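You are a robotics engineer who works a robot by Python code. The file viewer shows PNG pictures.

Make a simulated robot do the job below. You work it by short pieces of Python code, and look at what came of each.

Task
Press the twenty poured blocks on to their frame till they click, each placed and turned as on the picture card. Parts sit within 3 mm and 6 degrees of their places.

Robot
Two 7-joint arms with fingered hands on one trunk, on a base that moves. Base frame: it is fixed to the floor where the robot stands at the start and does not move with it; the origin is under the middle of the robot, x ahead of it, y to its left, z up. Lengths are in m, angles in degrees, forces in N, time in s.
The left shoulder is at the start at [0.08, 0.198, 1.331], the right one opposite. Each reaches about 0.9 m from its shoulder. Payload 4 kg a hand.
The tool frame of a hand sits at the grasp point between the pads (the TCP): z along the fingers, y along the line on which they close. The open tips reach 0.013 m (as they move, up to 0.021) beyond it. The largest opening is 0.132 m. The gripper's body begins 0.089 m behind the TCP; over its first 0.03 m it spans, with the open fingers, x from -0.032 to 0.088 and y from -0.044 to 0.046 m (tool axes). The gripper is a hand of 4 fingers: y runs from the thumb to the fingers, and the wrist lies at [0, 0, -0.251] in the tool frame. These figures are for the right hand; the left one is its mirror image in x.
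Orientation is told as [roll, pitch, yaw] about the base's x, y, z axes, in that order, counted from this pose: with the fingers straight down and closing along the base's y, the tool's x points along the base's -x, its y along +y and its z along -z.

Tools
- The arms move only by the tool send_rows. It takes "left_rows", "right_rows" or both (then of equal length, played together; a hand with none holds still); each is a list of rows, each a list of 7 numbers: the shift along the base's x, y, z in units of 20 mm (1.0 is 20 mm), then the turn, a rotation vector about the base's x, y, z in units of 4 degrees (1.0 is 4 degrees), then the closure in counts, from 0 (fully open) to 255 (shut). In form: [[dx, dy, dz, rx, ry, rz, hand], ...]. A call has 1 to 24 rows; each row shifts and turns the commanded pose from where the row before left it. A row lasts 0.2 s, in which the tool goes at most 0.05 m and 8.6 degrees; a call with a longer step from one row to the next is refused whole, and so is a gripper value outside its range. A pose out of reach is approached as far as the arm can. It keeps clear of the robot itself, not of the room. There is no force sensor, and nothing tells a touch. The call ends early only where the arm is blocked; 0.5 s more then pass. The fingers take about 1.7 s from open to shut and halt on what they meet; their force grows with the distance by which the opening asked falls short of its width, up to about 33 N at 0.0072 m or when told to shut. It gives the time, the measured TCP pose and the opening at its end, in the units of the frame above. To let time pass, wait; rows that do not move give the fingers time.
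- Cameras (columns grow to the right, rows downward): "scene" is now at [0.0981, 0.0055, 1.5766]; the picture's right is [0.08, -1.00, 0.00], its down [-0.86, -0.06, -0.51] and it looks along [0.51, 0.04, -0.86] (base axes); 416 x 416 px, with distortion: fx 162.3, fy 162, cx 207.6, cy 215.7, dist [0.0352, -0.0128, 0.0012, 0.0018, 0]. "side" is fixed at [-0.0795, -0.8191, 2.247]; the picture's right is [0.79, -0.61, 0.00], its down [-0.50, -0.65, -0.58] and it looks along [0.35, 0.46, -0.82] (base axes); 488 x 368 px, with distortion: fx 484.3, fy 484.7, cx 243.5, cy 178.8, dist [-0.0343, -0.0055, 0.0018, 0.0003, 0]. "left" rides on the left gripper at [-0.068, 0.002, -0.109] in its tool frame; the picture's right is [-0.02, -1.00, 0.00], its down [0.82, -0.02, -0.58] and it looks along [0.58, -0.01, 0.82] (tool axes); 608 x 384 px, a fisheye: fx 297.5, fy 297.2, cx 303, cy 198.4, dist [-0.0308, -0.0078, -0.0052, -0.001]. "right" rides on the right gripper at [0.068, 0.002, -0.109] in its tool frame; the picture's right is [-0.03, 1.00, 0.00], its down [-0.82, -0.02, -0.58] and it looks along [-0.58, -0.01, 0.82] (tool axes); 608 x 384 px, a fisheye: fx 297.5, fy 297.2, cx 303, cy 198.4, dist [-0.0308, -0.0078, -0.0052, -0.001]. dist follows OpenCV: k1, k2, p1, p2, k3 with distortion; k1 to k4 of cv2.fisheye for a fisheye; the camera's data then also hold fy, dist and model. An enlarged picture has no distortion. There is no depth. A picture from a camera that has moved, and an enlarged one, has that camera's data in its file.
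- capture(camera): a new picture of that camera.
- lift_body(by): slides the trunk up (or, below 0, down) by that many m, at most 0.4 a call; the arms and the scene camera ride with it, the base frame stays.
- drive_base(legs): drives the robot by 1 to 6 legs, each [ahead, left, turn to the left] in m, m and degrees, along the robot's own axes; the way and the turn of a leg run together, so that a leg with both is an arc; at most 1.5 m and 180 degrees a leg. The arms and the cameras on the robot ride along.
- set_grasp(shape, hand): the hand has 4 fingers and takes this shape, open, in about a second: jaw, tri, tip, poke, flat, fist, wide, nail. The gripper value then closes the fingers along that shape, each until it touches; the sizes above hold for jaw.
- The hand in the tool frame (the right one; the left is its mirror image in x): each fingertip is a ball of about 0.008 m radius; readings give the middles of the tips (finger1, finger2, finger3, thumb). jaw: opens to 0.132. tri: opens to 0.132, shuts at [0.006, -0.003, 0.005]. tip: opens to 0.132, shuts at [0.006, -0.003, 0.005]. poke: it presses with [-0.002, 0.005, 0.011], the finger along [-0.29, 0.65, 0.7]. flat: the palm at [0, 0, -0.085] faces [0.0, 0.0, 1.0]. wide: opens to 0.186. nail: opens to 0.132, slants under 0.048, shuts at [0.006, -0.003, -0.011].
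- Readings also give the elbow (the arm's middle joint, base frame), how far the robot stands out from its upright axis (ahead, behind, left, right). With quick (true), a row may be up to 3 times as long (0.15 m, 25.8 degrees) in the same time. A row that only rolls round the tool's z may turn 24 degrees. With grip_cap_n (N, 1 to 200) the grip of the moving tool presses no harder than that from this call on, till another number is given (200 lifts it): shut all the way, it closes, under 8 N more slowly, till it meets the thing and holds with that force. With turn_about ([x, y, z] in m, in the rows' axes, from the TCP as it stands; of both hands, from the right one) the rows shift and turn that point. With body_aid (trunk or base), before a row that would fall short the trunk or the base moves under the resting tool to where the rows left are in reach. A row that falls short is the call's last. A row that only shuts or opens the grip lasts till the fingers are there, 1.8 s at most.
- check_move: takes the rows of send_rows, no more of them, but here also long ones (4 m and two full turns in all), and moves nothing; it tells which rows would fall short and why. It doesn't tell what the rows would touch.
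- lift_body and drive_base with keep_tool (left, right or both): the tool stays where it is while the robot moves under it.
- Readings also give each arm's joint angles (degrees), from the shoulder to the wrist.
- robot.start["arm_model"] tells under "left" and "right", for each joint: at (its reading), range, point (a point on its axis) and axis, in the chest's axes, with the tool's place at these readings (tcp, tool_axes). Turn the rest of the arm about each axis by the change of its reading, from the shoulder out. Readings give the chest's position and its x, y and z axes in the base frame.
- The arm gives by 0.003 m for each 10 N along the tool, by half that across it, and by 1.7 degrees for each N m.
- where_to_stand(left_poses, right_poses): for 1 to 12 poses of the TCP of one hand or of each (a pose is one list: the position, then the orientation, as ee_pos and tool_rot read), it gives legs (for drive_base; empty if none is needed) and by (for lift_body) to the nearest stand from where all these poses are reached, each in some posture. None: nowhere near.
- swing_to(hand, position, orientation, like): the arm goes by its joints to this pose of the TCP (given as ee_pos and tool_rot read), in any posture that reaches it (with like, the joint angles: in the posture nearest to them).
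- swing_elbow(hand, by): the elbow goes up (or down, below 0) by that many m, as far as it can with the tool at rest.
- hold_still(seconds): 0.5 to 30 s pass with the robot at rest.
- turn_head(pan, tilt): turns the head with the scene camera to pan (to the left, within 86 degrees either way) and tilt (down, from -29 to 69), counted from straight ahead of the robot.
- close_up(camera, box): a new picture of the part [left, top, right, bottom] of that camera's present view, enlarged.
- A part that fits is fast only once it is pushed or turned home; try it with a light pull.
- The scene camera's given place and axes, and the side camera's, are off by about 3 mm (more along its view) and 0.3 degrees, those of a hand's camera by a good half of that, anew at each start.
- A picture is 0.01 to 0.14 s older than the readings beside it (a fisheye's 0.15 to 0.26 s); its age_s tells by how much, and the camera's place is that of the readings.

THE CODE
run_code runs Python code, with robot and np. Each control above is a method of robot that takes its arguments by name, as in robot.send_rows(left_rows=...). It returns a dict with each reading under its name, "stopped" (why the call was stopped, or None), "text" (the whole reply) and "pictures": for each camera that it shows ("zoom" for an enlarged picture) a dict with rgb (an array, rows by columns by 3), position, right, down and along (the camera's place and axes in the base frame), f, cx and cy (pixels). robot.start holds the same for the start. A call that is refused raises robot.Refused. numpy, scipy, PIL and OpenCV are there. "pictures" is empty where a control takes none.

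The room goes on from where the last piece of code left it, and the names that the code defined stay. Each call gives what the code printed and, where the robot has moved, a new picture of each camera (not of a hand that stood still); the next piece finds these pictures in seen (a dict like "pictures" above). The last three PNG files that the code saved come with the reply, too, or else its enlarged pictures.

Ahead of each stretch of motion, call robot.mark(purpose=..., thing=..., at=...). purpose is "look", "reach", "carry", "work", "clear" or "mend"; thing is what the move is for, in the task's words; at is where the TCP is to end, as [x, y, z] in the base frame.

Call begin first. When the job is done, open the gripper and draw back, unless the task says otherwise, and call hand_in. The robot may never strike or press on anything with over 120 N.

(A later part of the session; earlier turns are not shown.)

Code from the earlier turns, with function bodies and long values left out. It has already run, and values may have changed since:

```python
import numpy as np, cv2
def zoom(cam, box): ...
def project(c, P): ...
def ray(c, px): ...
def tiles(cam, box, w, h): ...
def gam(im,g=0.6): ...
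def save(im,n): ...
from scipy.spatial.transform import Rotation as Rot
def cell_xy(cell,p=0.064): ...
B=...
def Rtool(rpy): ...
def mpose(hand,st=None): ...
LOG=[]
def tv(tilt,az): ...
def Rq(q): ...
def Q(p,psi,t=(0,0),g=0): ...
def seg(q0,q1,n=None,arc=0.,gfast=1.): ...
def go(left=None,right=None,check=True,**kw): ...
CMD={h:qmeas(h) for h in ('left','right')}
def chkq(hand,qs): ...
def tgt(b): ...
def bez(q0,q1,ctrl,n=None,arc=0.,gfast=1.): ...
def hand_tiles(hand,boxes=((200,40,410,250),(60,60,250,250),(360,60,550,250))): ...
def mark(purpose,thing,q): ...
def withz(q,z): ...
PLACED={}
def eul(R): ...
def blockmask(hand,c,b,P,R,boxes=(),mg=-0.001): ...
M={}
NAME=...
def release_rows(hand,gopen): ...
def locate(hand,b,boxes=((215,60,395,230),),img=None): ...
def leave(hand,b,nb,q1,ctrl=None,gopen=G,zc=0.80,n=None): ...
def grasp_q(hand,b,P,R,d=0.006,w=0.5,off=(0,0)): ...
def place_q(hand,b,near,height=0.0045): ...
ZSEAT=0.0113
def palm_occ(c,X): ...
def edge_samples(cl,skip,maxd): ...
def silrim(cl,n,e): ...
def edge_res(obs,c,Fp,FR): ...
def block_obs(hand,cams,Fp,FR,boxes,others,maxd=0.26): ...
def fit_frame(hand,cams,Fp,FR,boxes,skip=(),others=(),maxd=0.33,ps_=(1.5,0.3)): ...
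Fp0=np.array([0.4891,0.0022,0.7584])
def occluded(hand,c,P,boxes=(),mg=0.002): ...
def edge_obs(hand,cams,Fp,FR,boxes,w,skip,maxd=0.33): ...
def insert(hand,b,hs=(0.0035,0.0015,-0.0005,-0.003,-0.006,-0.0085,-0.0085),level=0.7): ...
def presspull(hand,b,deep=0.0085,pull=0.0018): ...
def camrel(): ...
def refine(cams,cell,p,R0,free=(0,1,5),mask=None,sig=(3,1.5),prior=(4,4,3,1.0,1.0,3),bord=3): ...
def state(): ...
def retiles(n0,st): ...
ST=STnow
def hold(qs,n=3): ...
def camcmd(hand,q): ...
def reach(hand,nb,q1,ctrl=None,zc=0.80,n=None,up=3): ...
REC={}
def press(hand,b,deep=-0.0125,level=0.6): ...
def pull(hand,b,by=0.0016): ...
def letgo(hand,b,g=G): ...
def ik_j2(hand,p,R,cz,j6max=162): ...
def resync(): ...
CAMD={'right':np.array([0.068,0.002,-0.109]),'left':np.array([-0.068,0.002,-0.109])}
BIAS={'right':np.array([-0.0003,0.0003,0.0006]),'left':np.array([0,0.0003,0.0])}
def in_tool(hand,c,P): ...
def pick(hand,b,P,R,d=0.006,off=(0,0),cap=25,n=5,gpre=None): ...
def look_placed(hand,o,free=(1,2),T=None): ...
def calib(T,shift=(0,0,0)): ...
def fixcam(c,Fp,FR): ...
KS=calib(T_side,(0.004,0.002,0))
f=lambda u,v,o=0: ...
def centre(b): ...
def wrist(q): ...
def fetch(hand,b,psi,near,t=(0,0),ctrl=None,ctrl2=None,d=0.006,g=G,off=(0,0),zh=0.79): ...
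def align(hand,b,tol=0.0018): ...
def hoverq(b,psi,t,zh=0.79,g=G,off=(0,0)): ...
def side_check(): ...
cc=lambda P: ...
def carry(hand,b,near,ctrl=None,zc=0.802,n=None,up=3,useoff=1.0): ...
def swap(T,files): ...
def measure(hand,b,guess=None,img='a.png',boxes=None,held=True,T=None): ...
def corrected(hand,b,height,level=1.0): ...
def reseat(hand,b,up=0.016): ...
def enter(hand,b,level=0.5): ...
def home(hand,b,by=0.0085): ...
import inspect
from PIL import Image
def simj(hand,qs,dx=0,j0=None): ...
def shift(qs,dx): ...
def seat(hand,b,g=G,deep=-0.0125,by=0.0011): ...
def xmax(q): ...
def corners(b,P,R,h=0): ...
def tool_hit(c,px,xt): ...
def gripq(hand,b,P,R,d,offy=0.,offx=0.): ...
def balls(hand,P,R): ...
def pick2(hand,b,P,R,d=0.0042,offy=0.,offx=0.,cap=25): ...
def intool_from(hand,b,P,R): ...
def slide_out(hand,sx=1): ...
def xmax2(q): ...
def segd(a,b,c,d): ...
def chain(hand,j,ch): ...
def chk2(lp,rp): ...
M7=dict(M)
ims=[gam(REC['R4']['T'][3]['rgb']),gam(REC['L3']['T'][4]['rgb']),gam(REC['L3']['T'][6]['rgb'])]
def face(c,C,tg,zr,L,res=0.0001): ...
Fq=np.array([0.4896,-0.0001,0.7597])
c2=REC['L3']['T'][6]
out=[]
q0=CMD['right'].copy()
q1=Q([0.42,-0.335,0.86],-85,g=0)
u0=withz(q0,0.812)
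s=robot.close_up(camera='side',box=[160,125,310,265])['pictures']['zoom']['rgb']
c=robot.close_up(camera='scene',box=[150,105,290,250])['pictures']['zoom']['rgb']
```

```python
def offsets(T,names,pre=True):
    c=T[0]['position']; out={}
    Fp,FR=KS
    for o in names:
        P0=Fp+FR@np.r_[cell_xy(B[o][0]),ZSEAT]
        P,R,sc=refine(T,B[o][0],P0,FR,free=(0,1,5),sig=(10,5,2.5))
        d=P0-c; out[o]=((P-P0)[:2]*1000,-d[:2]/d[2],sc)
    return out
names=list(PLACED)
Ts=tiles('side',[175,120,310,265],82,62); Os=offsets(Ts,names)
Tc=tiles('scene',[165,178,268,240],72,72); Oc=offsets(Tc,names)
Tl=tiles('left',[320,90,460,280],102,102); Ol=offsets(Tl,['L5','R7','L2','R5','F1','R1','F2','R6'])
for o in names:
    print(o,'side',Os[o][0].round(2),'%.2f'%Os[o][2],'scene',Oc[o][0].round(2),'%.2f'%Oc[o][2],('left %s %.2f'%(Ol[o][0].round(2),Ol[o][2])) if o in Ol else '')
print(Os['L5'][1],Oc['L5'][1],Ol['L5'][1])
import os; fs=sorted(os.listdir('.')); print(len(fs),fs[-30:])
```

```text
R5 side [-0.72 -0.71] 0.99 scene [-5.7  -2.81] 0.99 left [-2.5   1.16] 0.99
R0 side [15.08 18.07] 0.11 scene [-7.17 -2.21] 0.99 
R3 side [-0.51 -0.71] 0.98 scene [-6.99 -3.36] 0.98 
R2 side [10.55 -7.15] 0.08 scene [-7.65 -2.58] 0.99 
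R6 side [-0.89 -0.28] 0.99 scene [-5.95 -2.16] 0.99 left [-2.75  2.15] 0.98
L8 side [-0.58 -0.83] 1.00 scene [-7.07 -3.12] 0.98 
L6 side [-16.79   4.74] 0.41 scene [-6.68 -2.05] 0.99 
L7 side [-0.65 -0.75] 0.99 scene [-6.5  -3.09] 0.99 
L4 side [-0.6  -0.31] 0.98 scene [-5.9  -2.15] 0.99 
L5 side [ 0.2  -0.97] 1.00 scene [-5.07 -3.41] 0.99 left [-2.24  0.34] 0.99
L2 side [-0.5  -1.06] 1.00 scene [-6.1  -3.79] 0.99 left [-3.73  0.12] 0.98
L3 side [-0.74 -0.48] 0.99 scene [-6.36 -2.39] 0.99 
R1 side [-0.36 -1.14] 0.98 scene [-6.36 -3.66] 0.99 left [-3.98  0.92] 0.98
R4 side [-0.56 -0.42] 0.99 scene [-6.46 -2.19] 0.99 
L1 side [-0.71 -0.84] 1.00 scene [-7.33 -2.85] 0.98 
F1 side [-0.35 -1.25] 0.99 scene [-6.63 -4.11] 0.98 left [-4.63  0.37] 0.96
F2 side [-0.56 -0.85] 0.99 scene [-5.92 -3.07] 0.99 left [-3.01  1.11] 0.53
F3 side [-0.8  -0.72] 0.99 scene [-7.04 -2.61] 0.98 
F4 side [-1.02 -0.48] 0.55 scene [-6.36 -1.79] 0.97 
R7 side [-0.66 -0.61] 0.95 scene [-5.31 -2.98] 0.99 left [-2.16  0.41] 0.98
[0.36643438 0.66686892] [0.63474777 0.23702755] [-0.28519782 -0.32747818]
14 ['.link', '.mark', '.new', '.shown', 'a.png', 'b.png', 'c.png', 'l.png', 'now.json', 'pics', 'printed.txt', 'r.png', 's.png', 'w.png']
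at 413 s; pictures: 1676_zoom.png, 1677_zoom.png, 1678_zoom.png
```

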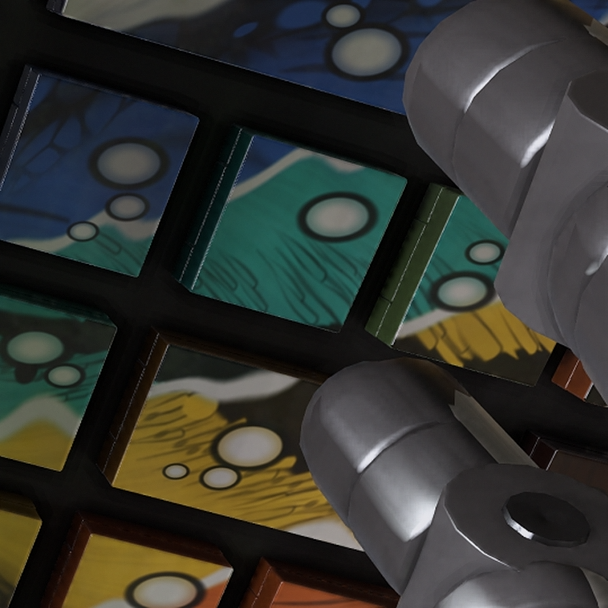

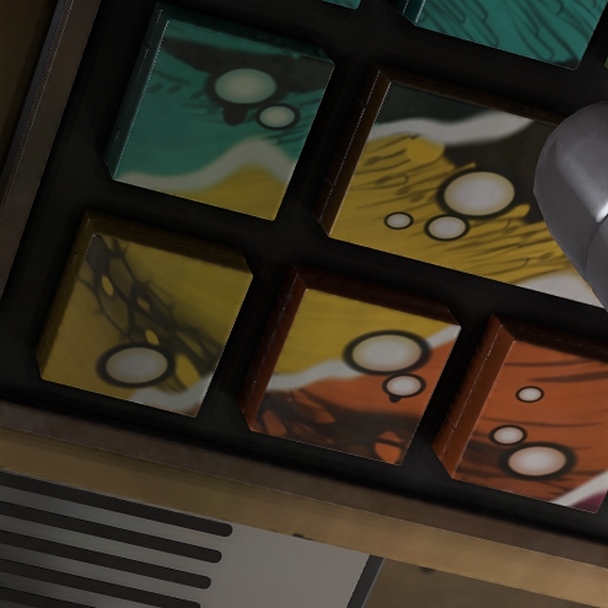

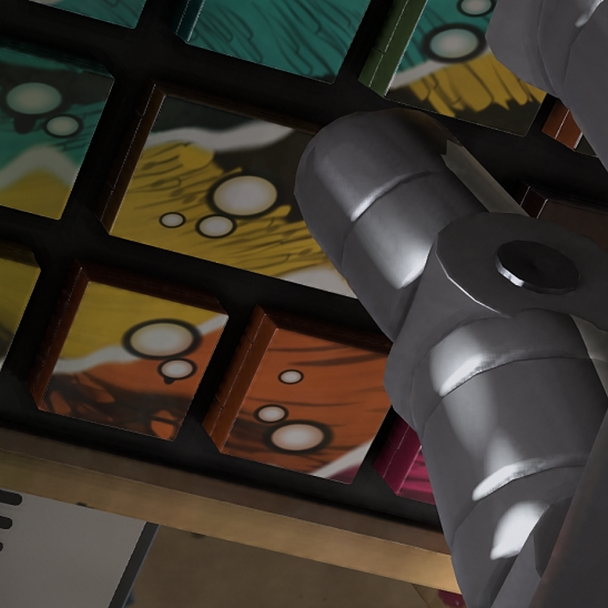

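```python
for s_ in LOG[-9:]:
    print(s_['t'],s_['right_ee_pos'],s_['right_finger_gap'],(np.array(s_['right_fingertips'])[:,1]*1000).round(1))
print()
for s_ in LOG:
    if 225<s_['t']<266: print(s_['t'],s_['left_ee_pos'],s_['left_tool_rot'],s_['left_finger_gap'])
fs=sorted(os.listdir('pics')); print(len(fs),fs[-5:])
```

```text
394.0 [0.3714, -0.3369, 0.7597] 0.0429 [ 29.8  28.8 -28.  -27.5]
398.9 [0.3936, 0.1622, 0.7818] 0.0429 [ 29.8  28.8 -28.  -27.5]
399.8 [0.3918, 0.1597, 0.7786] 0.0429 [ 29.8  28.8 -28.  -27.5]
401.1 [0.3916, 0.1599, 0.7737] 0.0429 [ 29.8  28.8 -28.  -27.5]
402.0 [0.3906, 0.1596, 0.7739] 0.0475 [ 31.6  30.7 -30.9 -31.4]
403.7 [0.3919, 0.1599, 0.7871] 0.052 [ 33.8  33.9 -34.4 -33.9]
407.1 [0.392, 0.1615, 0.7843] 0.0 [ 3.9  4.2 -5.4 -6.5]
408.7 [0.3915, 0.1607, 0.796] 0.0555 [ 34.8  35.6 -36.9 -35.4]
412.9 [0.4219, -0.3344, 0.8593] 0.1312 [ 74.4  73.7 -73.3 -73.9]

226.9 [0.4634, -0.0305, 0.7806] [0.0, 11.3, 0.4] 0.0439
227.8 [0.459, -0.0302, 0.7793] [-0.3, 10.8, -0.9] 0.0439
229.6 [0.4583, -0.0299, 0.7699] [-0.6, 10.4, -0.4] 0.0435
230.7 [0.4592, -0.0302, 0.7706] [-1.1, 10.6, -0.8] 0.0436
231.7 [0.4594, -0.0302, 0.771] [-1.1, 10.6, -0.8] 0.0436
232.8 [0.4594, -0.03, 0.7796] [-1.1, 10.6, -0.8] 0.0436
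234.5 [0.4601, -0.0313, 0.7722] [-0.9, 10.3, -0.5] 0.0439
235.8 [0.459, -0.031, 0.7777] [-0.9, 10.3, -0.7] 0.0439
237.1 [0.459, -0.0305, 0.7707] [-0.9, 10.4, -0.7] 0.0439
238.4 [0.4591, -0.0295, 0.768] [-0.8, 9.8, -0.5] 0.0439
239.7 [0.4586, -0.0292, 0.7699] [-1.3, 10.2, -0.7] 0.0439
241.2 [0.4597, -0.03, 0.7684] [-0.6, 9.7, -0.4] 0.0439
242.3 [0.4592, -0.031, 0.7719] [-1.1, 10.2, -0.5] 0.044
244.2 [0.4577, -0.0302, 0.7769] [-1.1, 10.2, -0.5] 0.044
246.0 [0.4597, -0.0296, 0.7724] [-1.1, 10.2, -0.5] 0.044
247.3 [0.4586, -0.0301, 0.7702] [-0.9, 9.9, -0.5] 0.0437
248.6 [0.4589, -0.0296, 0.7708] [-1.3, 10.2, -0.6] 0.0439
250.4 [0.4589, -0.0297, 0.7709] [-1.3, 10.2, -0.6] 0.0559
252.8 [0.455, -0.0298, 0.7707] [-0.1, 0.4, -0.3] 0.0421
255.1 [0.4556, -0.0293, 0.7773] [-0.1, 0.4, -0.3] 0.0421
256.8 [0.4552, -0.031, 0.7678] [0.0, 0.0, 0.3] 0.0423
257.9 [0.4554, -0.03, 0.7672] [0.1, 0.3, 0.1] 0.0423
258.8 [0.4548, -0.0303, 0.7702] [0.0, 0.3, 0.1] 0.0423
261.1 [0.4548, -0.0321, 0.7768] [-0.2, 0.4, 0.2] 0.0423
262.8 [0.4541, -0.0309, 0.7679] [0.1, 0.0, 0.0] 0.0423
263.9 [0.4542, -0.03, 0.7679] [0.1, 0.1, 0.0] 0.0423
265.1 [0.455, -0.0293, 0.7696] [0.1, 0.1, 0.0] 0.0558
3096 ['997_zoom.png', '998_zoom.json', '998_zoom.png', '999_zoom.json', '999_zoom.png']
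at 413 s; pictures: none, as the robot has not moved
```

```python
import json
js=sorted([f_ for f_ in os.listdir('pics') if f_.endswith('.json')],key=lambda s:int(s.split('_')[0]))
print(js[-3:]); print(open('pics/'+js[-1]).read()[:600])
def loadpic(f_):
    d=json.load(open('pics/'+f_)); c={k:(np.array(v) if isinstance(v,list) else v) for k,v in d.items()}
    c['rgb']=np.array(Image.open('pics/'+f_.replace('.json','.png')).convert('RGB')); return c
last=None
for f_ in js[-190:]:
    d=json.load(open('pics/'+f_)); key=tuple(np.round(d['position'],4)) if 'position' in d else None
    if key!=last: print(f_,key)
    last=key
```

```text
['1676_zoom.json', '1677_zoom.json', '1678_zoom.json']
{"position": [0.5736, 0.293, 1.1746], "right": [0.2736, -0.9616, 0.0238], "down": [-0.9052, -0.249, 0.3443], "along": [-0.3251, -0.1158, -0.9385], "f": 1439.3, "cx": -270.2, "cy": 130.5, "age_s": 0.191}
1498_zoom.json (np.float64(0.4423), np.float64(-0.0591), np.float64(0.874))
1505_side.json (np.float64(-0.0795), np.float64(-0.8191), np.float64(2.247))
1505_scene.json (np.float64(0.1011), np.float64(0.0067), np.float64(1.4355))
1505_left.json (np.float64(0.6336), np.float64(0.2932), np.float64(1.1755))
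1509_zoom.json (np.float64(0.6302), np.float64(-0.1988), np.float64(0.8892))
1510_zoom.json (np.float64(-0.0795), np.float64(-0.8191), np.float64(2.247))
1516_scene.json (np.float64(0.1018), np.float64(0.0067), np.float64(1.4312))
1516_left.json (np.float64(0.6336), np.float64(0.2933), np.float64(1.1755))
1516_side.json (np.float64(-0.0795), np.float64(-0.8191), np.float64(2.247))
1516_right.json (np.float64(0.6302), np.float64(-0.1988), np.float64(0.8892))
1519_zoom.json (np.float64(0.6284), np.float64(-0.1987), np.float64(0.8612))
1522_zoom.json (np.float64(0.3152), np.float64(-0.1234), np.float64(0.8848))
1529_left.json (np.float64(0.6334), np.float64(0.293), np.float64(1.1756))
1529_side.json (np.float64(-0.0795), np.float64(-0.8191), np.float64(2.247))
1529_scene.json (np.float64(0.1), np.float64(0.0063), np.float64(1.4357))
1532_zoom.json (np.float64(0.3142), np.float64(-0.1231), np.float64(0.8818))
1541_zoom.json (np.float64(0.3152), np.float64(-0.124), np.float64(0.8731))
1548_scene.json (np.float64(0.0983), np.float64(0.0069), np.float64(1.4361))
1548_left.json (np.float64(0.6334), np.float64(0.2939), np.float64(1.1745))
1548_side.json (np.float64(-0.0795), np.float64(-0.8191), np.float64(2.247))
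1551_zoom.json (np.float64(0.3144), np.float64(-0.1238), np.float64(0.8741))
1560_zoom.json (np.float64(0.3132), np.float64(-0.1239), np.float64(0.8741))
1567_scene.json (np.float64(0.1), np.float64(0.0063), np.float64(1.4358))
1567_left.json (np.float64(0.6346), np.float64(0.294), np.float64(1.1751))
1567_right.json (np.float64(0.3132), np.float64(-0.1239), np.float64(0.8741))
1567_side.json (np.float64(-0.0795), np.float64(-0.8191), np.float64(2.247))
1571_zoom.json (np.float64(0.3053), np.float64(-0.3436), np.float64(0.9017))
1572_zoom.json (np.float64(-0.0795), np.float64(-0.8191), np.float64(2.247))
1578_scene.json (np.float64(0.039), np.float64(0.0047), np.float64(1.4359))
1578_side.json (np.float64(-0.0795), np.float64(-0.8191), np.float64(2.247))
1578_left.json (np.float64(0.5735), np.float64(0.293), np.float64(1.1755))
1578_right.json (np.float64(0.3053), np.float64(-0.3436), np.float64(0.9017))
1581_zoom.json (np.float64(0.3045), np.float64(-0.3418), np.float64(0.8687))
1582_left.json (np.float64(0.5751), np.float64(0.2942), np.float64(1.1742))
1582_side.json (np.float64(-0.0795), np.float64(-0.8191), np.float64(2.247))
1582_right.json (np.float64(0.3045), np.float64(-0.3418), np.float64(0.8687))
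1582_scene.json (np.float64(0.0407), np.float64(0.0059), np.float64(1.4358))
1585_zoom.json (np.float64(0.396), np.float64(0.2294), np.float64(0.8914))
1592_side.json (np.float64(-0.0795), np.float64(-0.8191), np.float64(2.247))
1592_right.json (np.float64(0.396), np.float64(0.2294), np.float64(0.8914))
1592_scene.json (np.float64(0.0414), np.float64(0.0075), np.float64(1.435))
1592_left.json (np.float64(0.5753), np.float64(0.2936), np.float64(1.1746))
1595_zoom.json (np.float64(0.3928), np.float64(0.228), np.float64(0.8881))
1602_side.json (np.float64(-0.0795), np.float64(-0.8191), np.float64(2.247))
1602_right.json (np.float64(0.3928), np.float64(0.228), np.float64(0.8881))
1602_left.json (np.float64(0.5754), np.float64(0.2937), np.float64(1.1745))
1602_scene.json (np.float64(0.0415), np.float64(0.0075), np.float64(1.435))
1605_zoom.json (np.float64(0.3933), np.float64(0.2299), np.float64(0.885))
1613_scene.json (np.float64(0.0412), np.float64(0.0074), np.float64(1.4351))
1613_left.json (np.float64(0.5752), np.float64(0.2936), np.float64(1.1746))
1613_side.json (np.float64(-0.0795), np.float64(-0.8191), np.float64(2.247))
1613_right.json (np.float64(0.3933), np.float64(0.2299), np.float64(0.885))
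1616_zoom.json (np.float64(0.3931), np.float64(0.2284), np.float64(0.8829))
1623_side.json (np.float64(-0.0795), np.float64(-0.8191), np.float64(2.247))
1623_left.json (np.float64(0.5753), np.float64(0.2937), np.float64(1.1745))
1623_scene.json (np.float64(0.0413), np.float64(0.0075), np.float64(1.4351))
1623_right.json (np.float64(0.3931), np.float64(0.2284), np.float64(0.8829))
1626_zoom.json (np.float64(0.394), np.float64(0.2299), np.float64(0.8976))
1633_left.json (np.float64(0.5753), np.float64(0.2936), np.float64(1.1745))
1633_side.json (np.float64(-0.0795), np.float64(-0.8191), np.float64(2.247))
1633_scene.json (np.float64(0.0414), np.float64(0.0075), np.float64(1.435))
1633_right.json (np.float64(0.394), np.float64(0.2299), np.float64(0.8976))
1636_zoom.json (np.float64(0.3947), np.float64(0.2294), np.float64(0.894))
1643_left.json (np.float64(0.5752), np.float64(0.2933), np.float64(1.1753))
1643_scene.json (np.float64(0.0398), np.float64(0.0061), np.float64(1.4353))
1643_side.json (np.float64(-0.0795), np.float64(-0.8191), np.float64(2.247))
1646_zoom.json (np.float64(0.3937), np.float64(0.2299), np.float64(0.9056))
1653_scene.json (np.float64(0.0414), np.float64(0.0075), np.float64(1.435))
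1653_left.json (np.float64(0.5759), np.float64(0.295), np.float64(1.1749))
1653_right.json (np.float64(0.3937), np.float64(0.2299), np.float64(0.9056))
1653_side.json (np.float64(-0.0795), np.float64(-0.8191), np.float64(2.247))
1663_zoom.json (np.float64(0.041), np.float64(0.0059), np.float64(1.4351))
1664_right.json (np.float64(0.4199), np.float64(-0.2679), np.float64(0.9686))
1664_side.json (np.float64(-0.0795), np.float64(-0.8191), np.float64(2.247))
1664_left.json (np.float64(0.5736), np.float64(0.293), np.float64(1.1746))
1665_zoom.json (np.float64(-0.0795), np.float64(-0.8191), np.float64(2.247))
1671_zoom.json (np.float64(0.041), np.float64(0.0059), np.float64(1.4351))
1673_zoom.json (np.float64(0.5736), np.float64(0.293), np.float64(1.1746))
at 413 s; pictures: none, as the robot has not moved
```

```python
rows_=[]
for n0 in(1605,1616,1626,1636,1646):
    c=loadpic('%d_zoom.json'%(n0+3)); c.setdefault('model',None)
    xs=np.arange(0.425,0.555,0.0001); ys=np.arange(0.196,0.170,-0.0001)
    X=np.stack(np.broadcast_arrays(xs[None,:],ys[:,None],np.full((1,1),0.7697)),-1); u=project(c,X).astype(np.float32)
    rows_.append(gam(cv2.remap(c['rgb'],u[...,0],u[...,1],cv2.INTER_CUBIC)))
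Image.fromarray(np.vstack(rows_)).save('b.png')
```

```text
at 413 s; pictures: b.png
```

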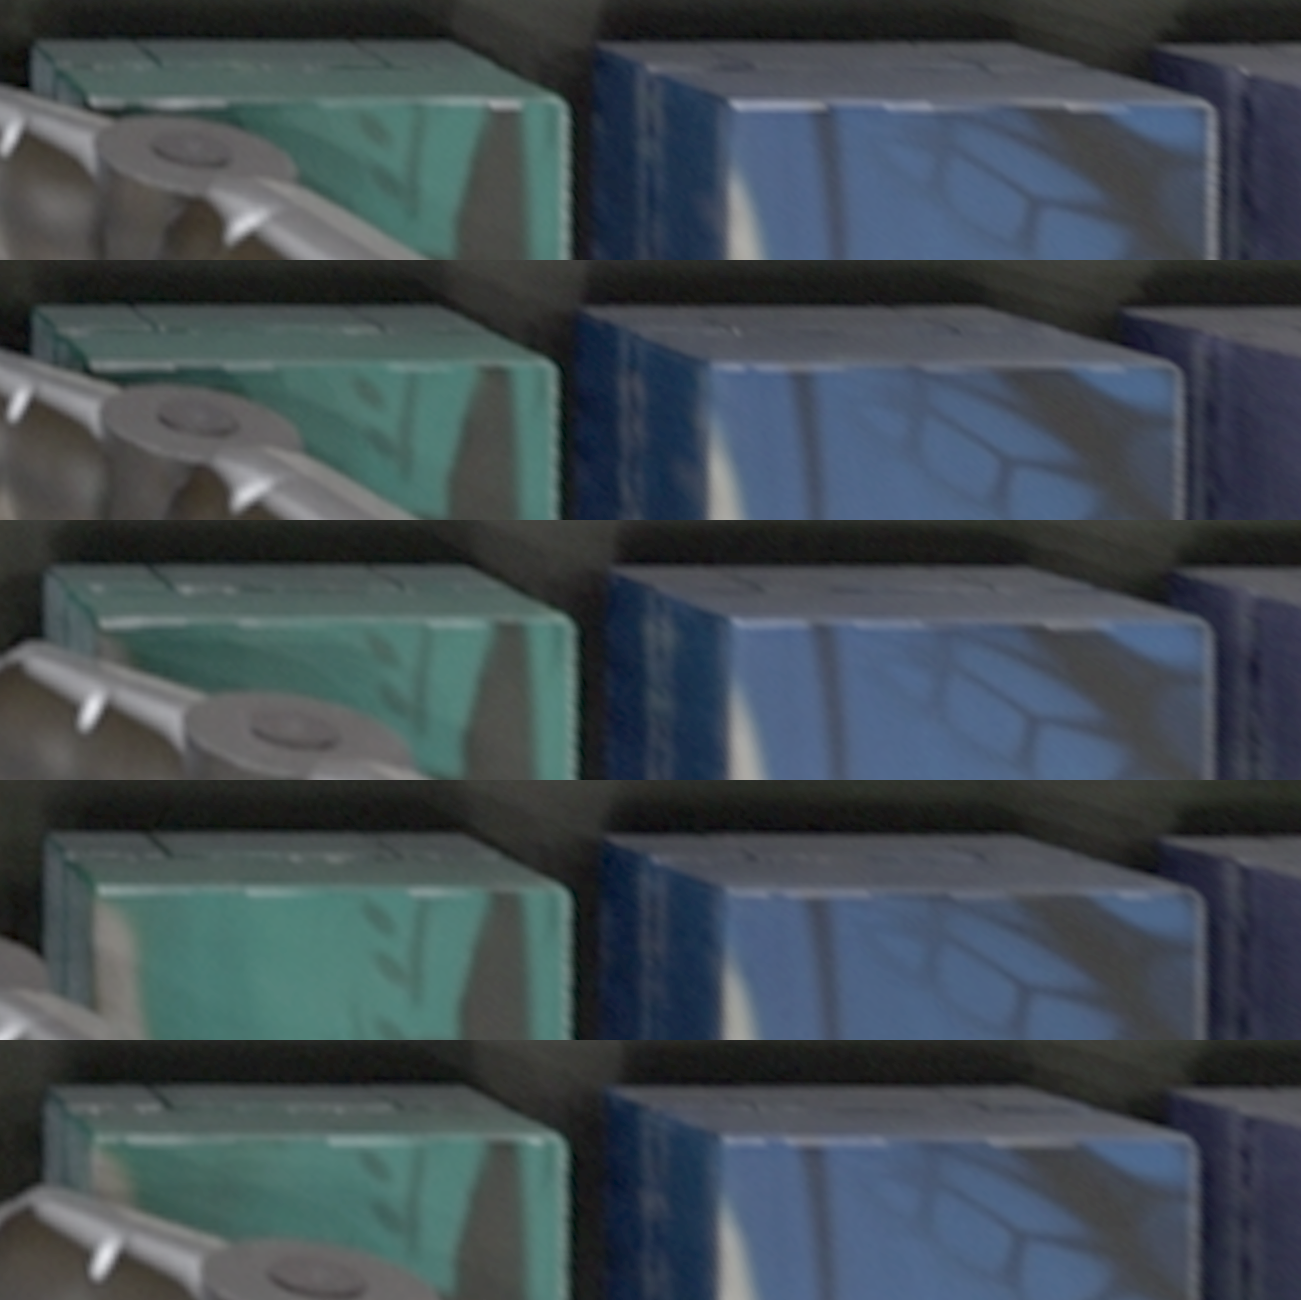

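```python
order=list(PLACED); STnow=ST; PL=dict(PLACED); AT={}
REC.setdefault('R7',{}).update(T=M7['T'],ST=[s_ for s_ in LOG if abs(s_['t']-408.7)<0.05][0])
try:
    for i,o in enumerate(order):
        if o not in REC or 'T' not in REC[o]: continue
        ST=REC[o]['ST']; T=REC[o]['T']; c=T[0]['position']
        h=min(('left','right'),key=lambda h_:np.linalg.norm(np.array(ST[h_+'_ee_pos'])[:2]-tgt(o)))
        PLACED.clear(); PLACED.update({k:PL[k] for k in order[:i]})
        import io,contextlib
        with contextlib.redirect_stdout(io.StringIO()):
            measure(h,o,guess=(Fp0+np.r_[cell_xy(B[o][0]),ZSEAT],np.eye(3)),img=None,held=False,T=T)
        Fp,FR=M['Fp'],M['FR']; Pt=FR.T@(M['P']-Fp); cl=FR.T@(c-Fp); Pz=cl+(Pt-cl)*(ZSEAT-cl[2])/(Pt[2]-cl[2])
        AT[o]=((Pz[:2]-cell_xy(B[o][0]))*1000,M['ang'][2],M['sc'])
finally:
    ST=STnow; PLACED.clear(); PLACED.update(PL)
def detr(O,keys):
    ks=[k for k in keys if k in AT and O[k][2]>0.9]; X=np.array([[1,*cell_xy(B[k][0])] for k in ks]); Y=np.array([O[k][0]-AT[k][0] for k in ks])
    w=np.array([k!='L5' for k in ks]); co=np.linalg.lstsq(X[w],Y[w],rcond=None)[0]; return dict(zip(ks,Y-X@co))
Ds,Dc=detr(Os,order),detr(Oc,order)
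for o in AT: print(o,'at release',AT[o][0].round(2),'yaw %.2f sc %.2f'%AT[o][1:],'| since: side',Ds[o].round(2) if o in Ds else '-','scene',Dc[o].round(2))
```

```text
R2 at release [-0.23 -0.17] yaw -0.13 sc 0.98 | since: side - scene [0.16 0.12]
R6 at release [-0.25  0.23] yaw -0.06 sc 0.98 | since: side [0.03 0.03] scene [0.06 0.16]
L8 at release [ 0.13 -0.01] yaw -0.00 sc 0.99 | since: side [-0.06  0.1 ] scene [-0.01  0.06]
L6 at release [0.26 0.01] yaw 0.18 sc 0.99 | since: side - scene [-0.18 -0.14]
L7 at release [0.09 0.09] yaw 0.08 sc 0.97 | since: side [-0.11  0.03] scene [-0.01 -0.01]
L4 at release [0.05 0.11] yaw -0.03 sc 0.97 | since: side [0.05 0.01] scene [ 0.   -0.03]
L5 at release [ 0.26 -0.03] yaw 0.26 sc 0.97 | since: side [ 0.53 -0.02] scene [0.46 0.1 ]
L2 at release [-0.06  0.  ] yaw 0.08 sc 0.97 | since: side [0.13 0.03] scene [0.15 0.  ]
L3 at release [-0.05  0.04] yaw 0.34 sc 0.96 | since: side [-0.    0.07] scene [0.06 0.11]
R1 at release [ 0.22 -0.15] yaw -0.27 sc 0.98 | since: side [ 0.02 -0.01] scene [-0.19 -0.03]
R4 at release [0.12 0.11] yaw 0.08 sc 0.99 | since: side [ 0.05 -0.05] scene [-0.01 -0.07]
L1 at release [-0.08  0.05] yaw 0.14 sc 0.96 | since: side [ 0.06 -0.09] scene [ 0.13 -0.05]
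F1 at release [ 0.22 -0.02] yaw 0.28 sc 0.96 | since: side [ 0.   -0.03] scene [-0.14 -0.14]
F2 at release [-0.   -0.04] yaw 0.06 sc 0.97 | since: side [ 0.08 -0.05] scene [ 0.16 -0.01]
F3 at release [-0.   -0.03] yaw -0.09 sc 0.98 | since: side [-0.11  0.  ] scene [-0.16  0.11]
F4 at release [-0.1   0.05] yaw -0.03 sc 0.84 | since: side - scene [-0.   -0.08]
R7 at release [0.07 0.18] yaw -0.79 sc 0.95 | since: side [-0.13 -0.03] scene [-0.01  0.01]
at 413 s; pictures: none, as the robot has not moved
```

```python
def toolview(c,stt,hand,xt,ys,zs):
    Rh=Rtool(*stt[hand+'_tool_rot']) if False else None
    return None
def hand_R(stt,hand):
    global ST
    old=ST; ST=stt
    try: return mpose(hand)[1]
    finally: ST=old
def side_img(c,stt,hand,xt,y0,y1,z0,z1,res=0.00005):
    Rh=hand_R(stt,hand); ys=np.arange(y0,y1,res); zs=np.arange(z0,z1,res)
    X=np.stack(np.broadcast_arrays(np.full((1,1),xt),ys[None,:],zs[:,None]),-1)
    u=project(c,c['position']+(X-CAMD[hand])@Rh.T).astype(np.float32)
    im=gam(cv2.remap(c['rgb'],u[...,0],u[...,1],cv2.INTER_CUBIC)).copy()
    for y in np.arange(np.ceil(y0*200)/200,y1,0.005):
        for z in np.arange(np.ceil(z0*200)/200,z1,0.005): cv2.drawMarker(im,(int((y-y0)/res),int((z-z0)/res)),(255,0,0),cv2.MARKER_CROSS,7,1)
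    return im
st7=[s_ for s_ in LOG if abs(s_['t']-401.1)<0.05][0]; c7=loadpic('1612_zoom.json'); c7.setdefault('model',None)
Rh=hand_R(st7,'right'); d=Rh.T@ray(c7,(415,212)); o=CAMD['right']
for xt in(0.026,0.027,0.028): print(xt,((o+d*(xt-o[0])/d[0])*1000).round(1))
d=Rh.T@ray(c7,(329,560))
for xt in(-0.010,-0.009): print(xt,((o+d*(xt-o[0])/d[0])*1000).round(1))
stl=REC['L1']['ST']; print(stl['left_fingertips'],stl['left_finger_gap'])
Tl2=hand_tiles('right',((60,90,240,270),)); 
save(np.hstack([side_img(c7,st7,'right',0.018,0.015,0.055,-0.025,0.02),side_img(Tl2[0],ST,'right',0.018,-0.092,-0.052,-0.025,0.02)]),'b.png')
```

```text
0.026 [ 26.   44.7 -10.7]
0.027 [ 27.   43.6 -13. ]
0.028 [ 28.   42.6 -15.4]
-0.01 [-10.   43.9 -11. ]
-0.009 [ -9.   43.4 -12.3]
[[-0.0184, 0.0331, 0.0048], [0.0183, 0.0333, 0.0047], [0.0179, -0.0332, 0.005], [-0.0191, -0.0327, 0.0046]] 0.0501
at 413 s; pictures: b.png
```

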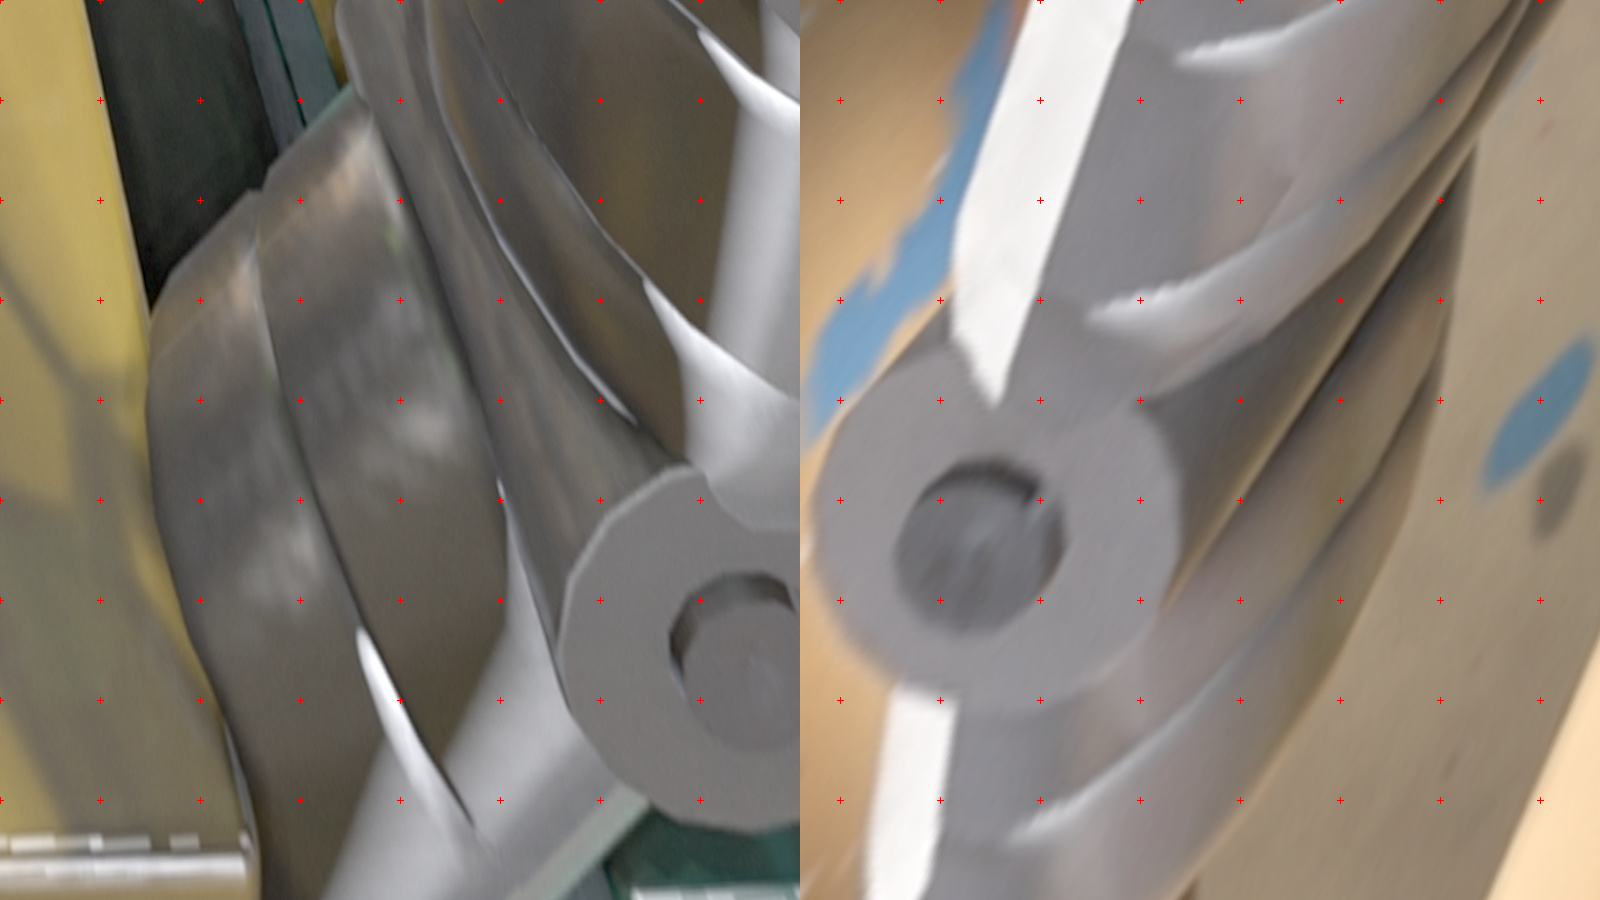

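```python
ims=[]
for n0,t_ in((1605,401.1),(1616,402.0),(1626,403.7),(1646,408.7)):
    stt=[s_ for s_ in LOG if abs(s_['t']-t_)<0.05][0]; col=[]
    for k,(y0,y1) in((2,(0.030,0.060)),(2,(-0.060,-0.030))):
        c=loadpic('%d_zoom.json'%(n0+k)); c.setdefault('model',None)
        col.append(side_img(c,stt,'right',-0.010,y0,y1,-0.025,0.0,res=0.0001))
    ims.append(np.vstack(col)); print(t_,stt['right_finger_gap'])
Image.fromarray(np.hstack([i[:500,:300] for i in ims])).resize((1800,750),Image.LANCZOS).save('b.png')
```

```text
401.1 0.0429
402.0 0.0475
403.7 0.052
408.7 0.0555
at 413 s; pictures: b.png
```

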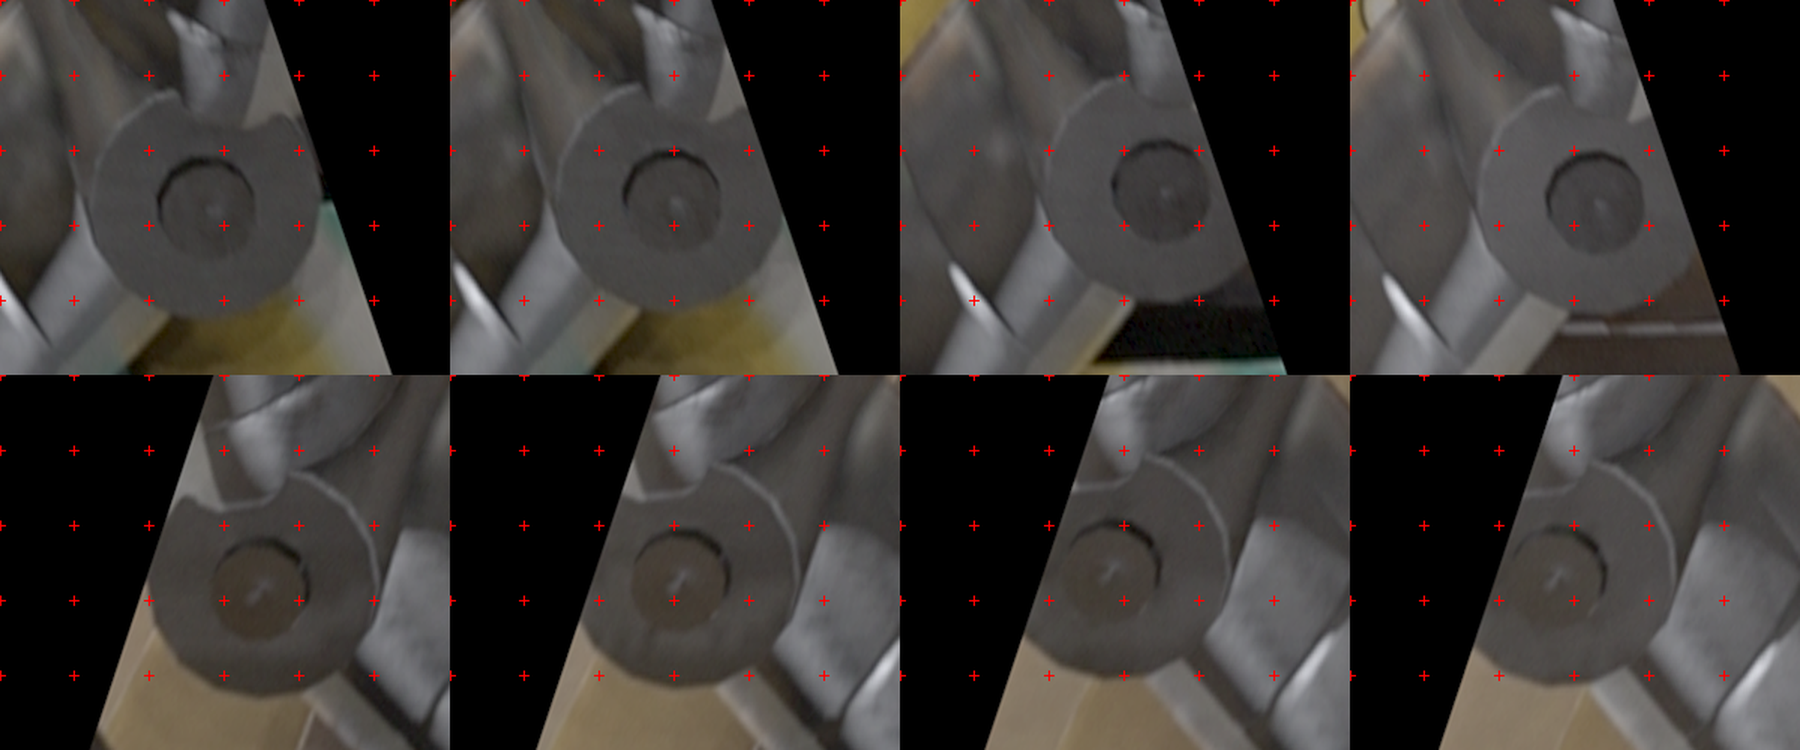

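```python
def axes(c): return np.array([c['right'],c['down'],c['along']]).T
As=[]
for o,r_ in REC.items():
    if 'T' not in r_: continue
    h=min(('left','right'),key=lambda h_:np.linalg.norm(np.array(r_['ST'][h_+'_ee_pos'])[:2]-tgt(o)))
    if h=='left': As.append(hand_R(r_['ST'],'left').T@axes(r_['T'][0]))
ATL=Rot.from_matrix(np.array(As)).mean().as_matrix(); print(len(As),np.degrees((Rot.from_matrix(np.array(As))*Rot.from_matrix(ATL).inv()).as_rotvec()).std(0).round(2))
def rel5(b='L5',gap=None):
    c=M['T'][0]; Fp,FR=M['Fp'],M['FR']; cl=FR.T@(c['position']-Fp); Pt=FR.T@(M['P']-Fp)
    Pz=cl+(Pt-cl)*(ZSEAT-cl[2])/(Pt[2]-cl[2]); Rf=FR.T@axes(c)@ATL.T
    tcp=cl-Rf@(CAMD['left']-BIAS['left']); y=(gap if gap is not None else 0.132*(1-CMD['left'][6]/255))/2+0.008
    Bc=np.array([tcp+Rf@[sx*0.018,sy*y,0.005] for sx in(-1,1) for sy in(1,-1)])-Pz
    print('   top centre',((Pz[:2]-cell_xy(B[b][0]))*1000).round(2),'balls from it',(Bc*1000).round(1).tolist()); M.update(Pz=Pz,Bc=Bc,Rf=Rf,tcp=tcp); return Bc
hand,b='left','L5'; ROLL=6.0; GE=161; U=0.003
dz=0.0323*np.sin(np.radians(ROLL))
def q5(up):
    q=Q([*tgt(b),0],0,tv(ROLL,90),g=GE); q[:3]=np.array([*(tgt(b)+[0.0007,0.0003]),0.7697+U-dz+up])-Rq(q)[:,2]*0.005; return q
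q1=q5(0.016); path=seg(CMD[hand],withz(q1,q1[2]+0.02),n=13)+[withz(q1,q1[2]+0.006),q1]
path[12][2]+=0.002
print(chkq(hand,path+[q5(-0.008)])); print(max(wrist(q)[1] for q in path))
mark('reach',NAME[b],q5(0)); go(left=hold(path,2))
G5=(Fp0+np.r_[cell_xy(B[b][0]),ZSEAT],np.eye(3))
measure(hand,b,guess=G5,held=False); state(); rel5(); Z5=M['rel'].copy()
```

```text
10 [0.09 0.08 0.05]
every row is in reach
0.2653714389327176
left t=416.4 meas [0.4581 0.1631 0.79  ] psi 0.0 | meas-cmd mm [ 0.2 -0.4 -0.3] deg [ 0. -0. -0.] gap 49.4 tipz [5.4 6.2 5.1 5.2] j [-1, -11, 74, 44, 135, 137, -138] chest z 1.1921
L5 sc 0.965 | frame [0.4898 0.0011 0.7595] [0.07 0.06 0.06] {'blk': (72, 0.06), 'rim': (22, 0.06)}
   REL mm [ 0.33 -0.22 -7.39] deg [-0.31  0.15  0.4 ]
   cam rel frame [ 38.23 176.3  140.21] block in cam [  0.62 -18.07 147.02] age 0.191
   top centre [ 0.75 -0.03] balls from it [[19.4, 32.6, 11.7], [19.5, -31.7, 18.7], [-16.6, 32.5, 11.7], [-16.5, -31.8, 18.7]]
at 416 s; pictures: scene, left, side, a.png
```

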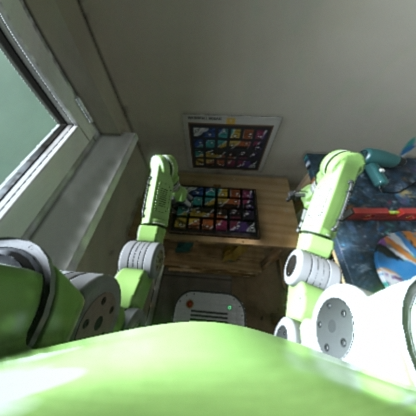

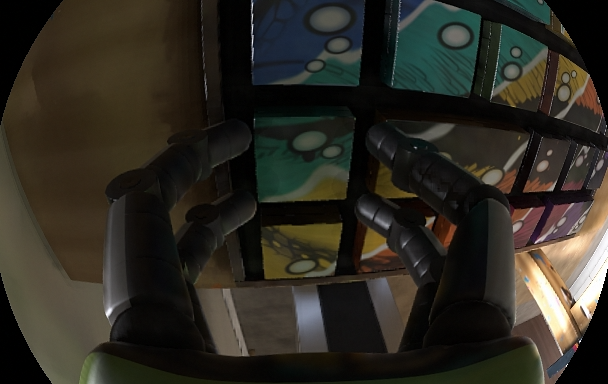

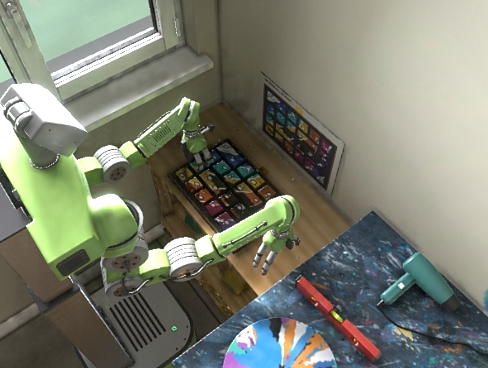

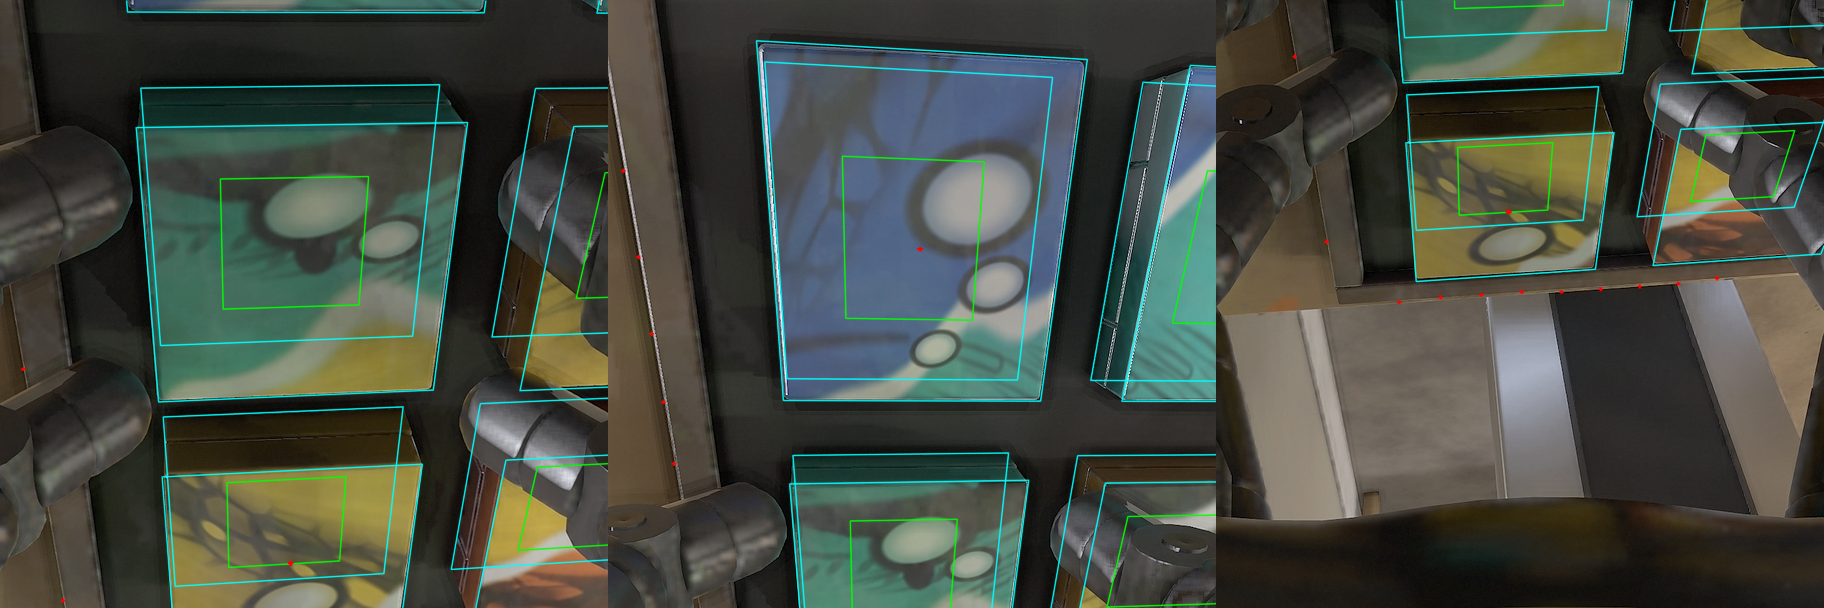

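```python
def ballview(box,tips=None):
    c=zoom('left',box); A=axes(c); im=gam(c['rgb']).copy(); y=(0.132*(1-CMD['left'][6]/255))/2+0.008
    for t in tips if tips is not None else [[sx*0.018,sy*y,0.005] for sx in(-1,1) for sy in(1,-1)]:
        v=A@ATL.T@(np.array(t)-CAMD['left']+BIAS['left']); n=v/np.linalg.norm(v); a=np.cross(n,[0,0,1.]); a/=np.linalg.norm(a); b_=np.cross(n,a)
        for th in np.linspace(0,2*np.pi,60):
            u=project(c,c['position']+v+0.008*(np.cos(th)*a+np.sin(th)*b_)); cv2.circle(im,(int(round(u[0])),int(round(u[1]))),1,(255,0,0),-1)
    return im
save(np.hstack([ballview((180,110,290,220)),ballview((330,110,440,220))]),'b.png')
```

```text
at 416 s; pictures: b.png
```

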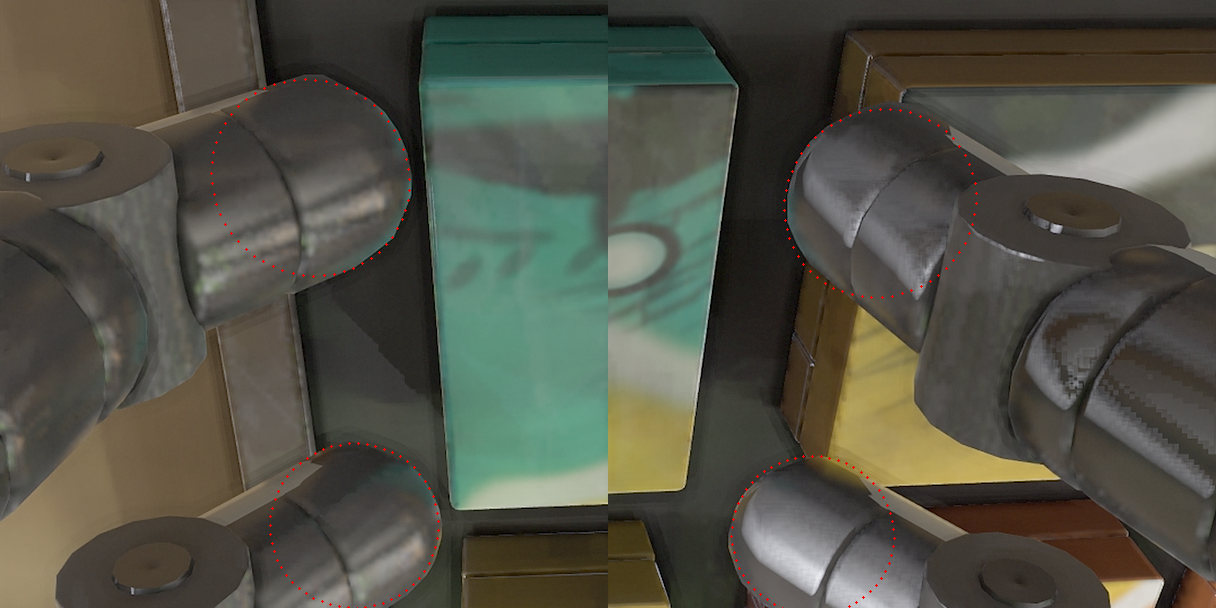

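```python
def toward(u,ysign=-0.03185):
    Bc=M['Bc']; f2=Bc[[1,3]].mean(0); q=CMD['left'].copy(); q[:3]+=np.array([0,ysign,u])-f2; return q
q=toward(0.0065); mark('reach',NAME[b],toward(U)); go(left=hold(seg(CMD[hand],q,n=3),3))
measure(hand,b,guess=G5,held=False); state(); rel5();
```

```text
left t=417.7 meas [0.457  0.1631 0.7777] psi 0.0 | meas-cmd mm [ 0.6 -0.3 -0.4] deg [ 0. -0. -0.] gap 49.4 tipz [5.4 6.2 5.1 5.2] j [-1, -11, 72, 45, 136, 134, -137] chest z 1.1921
L5 sc 0.951 | frame [0.4877 0.0008 0.759 ] [ 0.15  0.13 -0.02] {'blk': (64, 0.07), 'rim': (22, 0.07)}
   REL mm [ 0.66  0.01 -6.84] deg [-0.01 -0.05  0.26]
   cam rel frame [ 36.88 176.19 127.88] block in cam [  1.74 -11.93 135.63] age 0.191
   top centre [0.73 0.03] balls from it [[18.1, 32.4, -0.6], [18.2, -31.9, 6.4], [-17.9, 32.3, -0.7], [-17.8, -32.0, 6.3]]
at 418 s; pictures: scene, left, side, a.png
```

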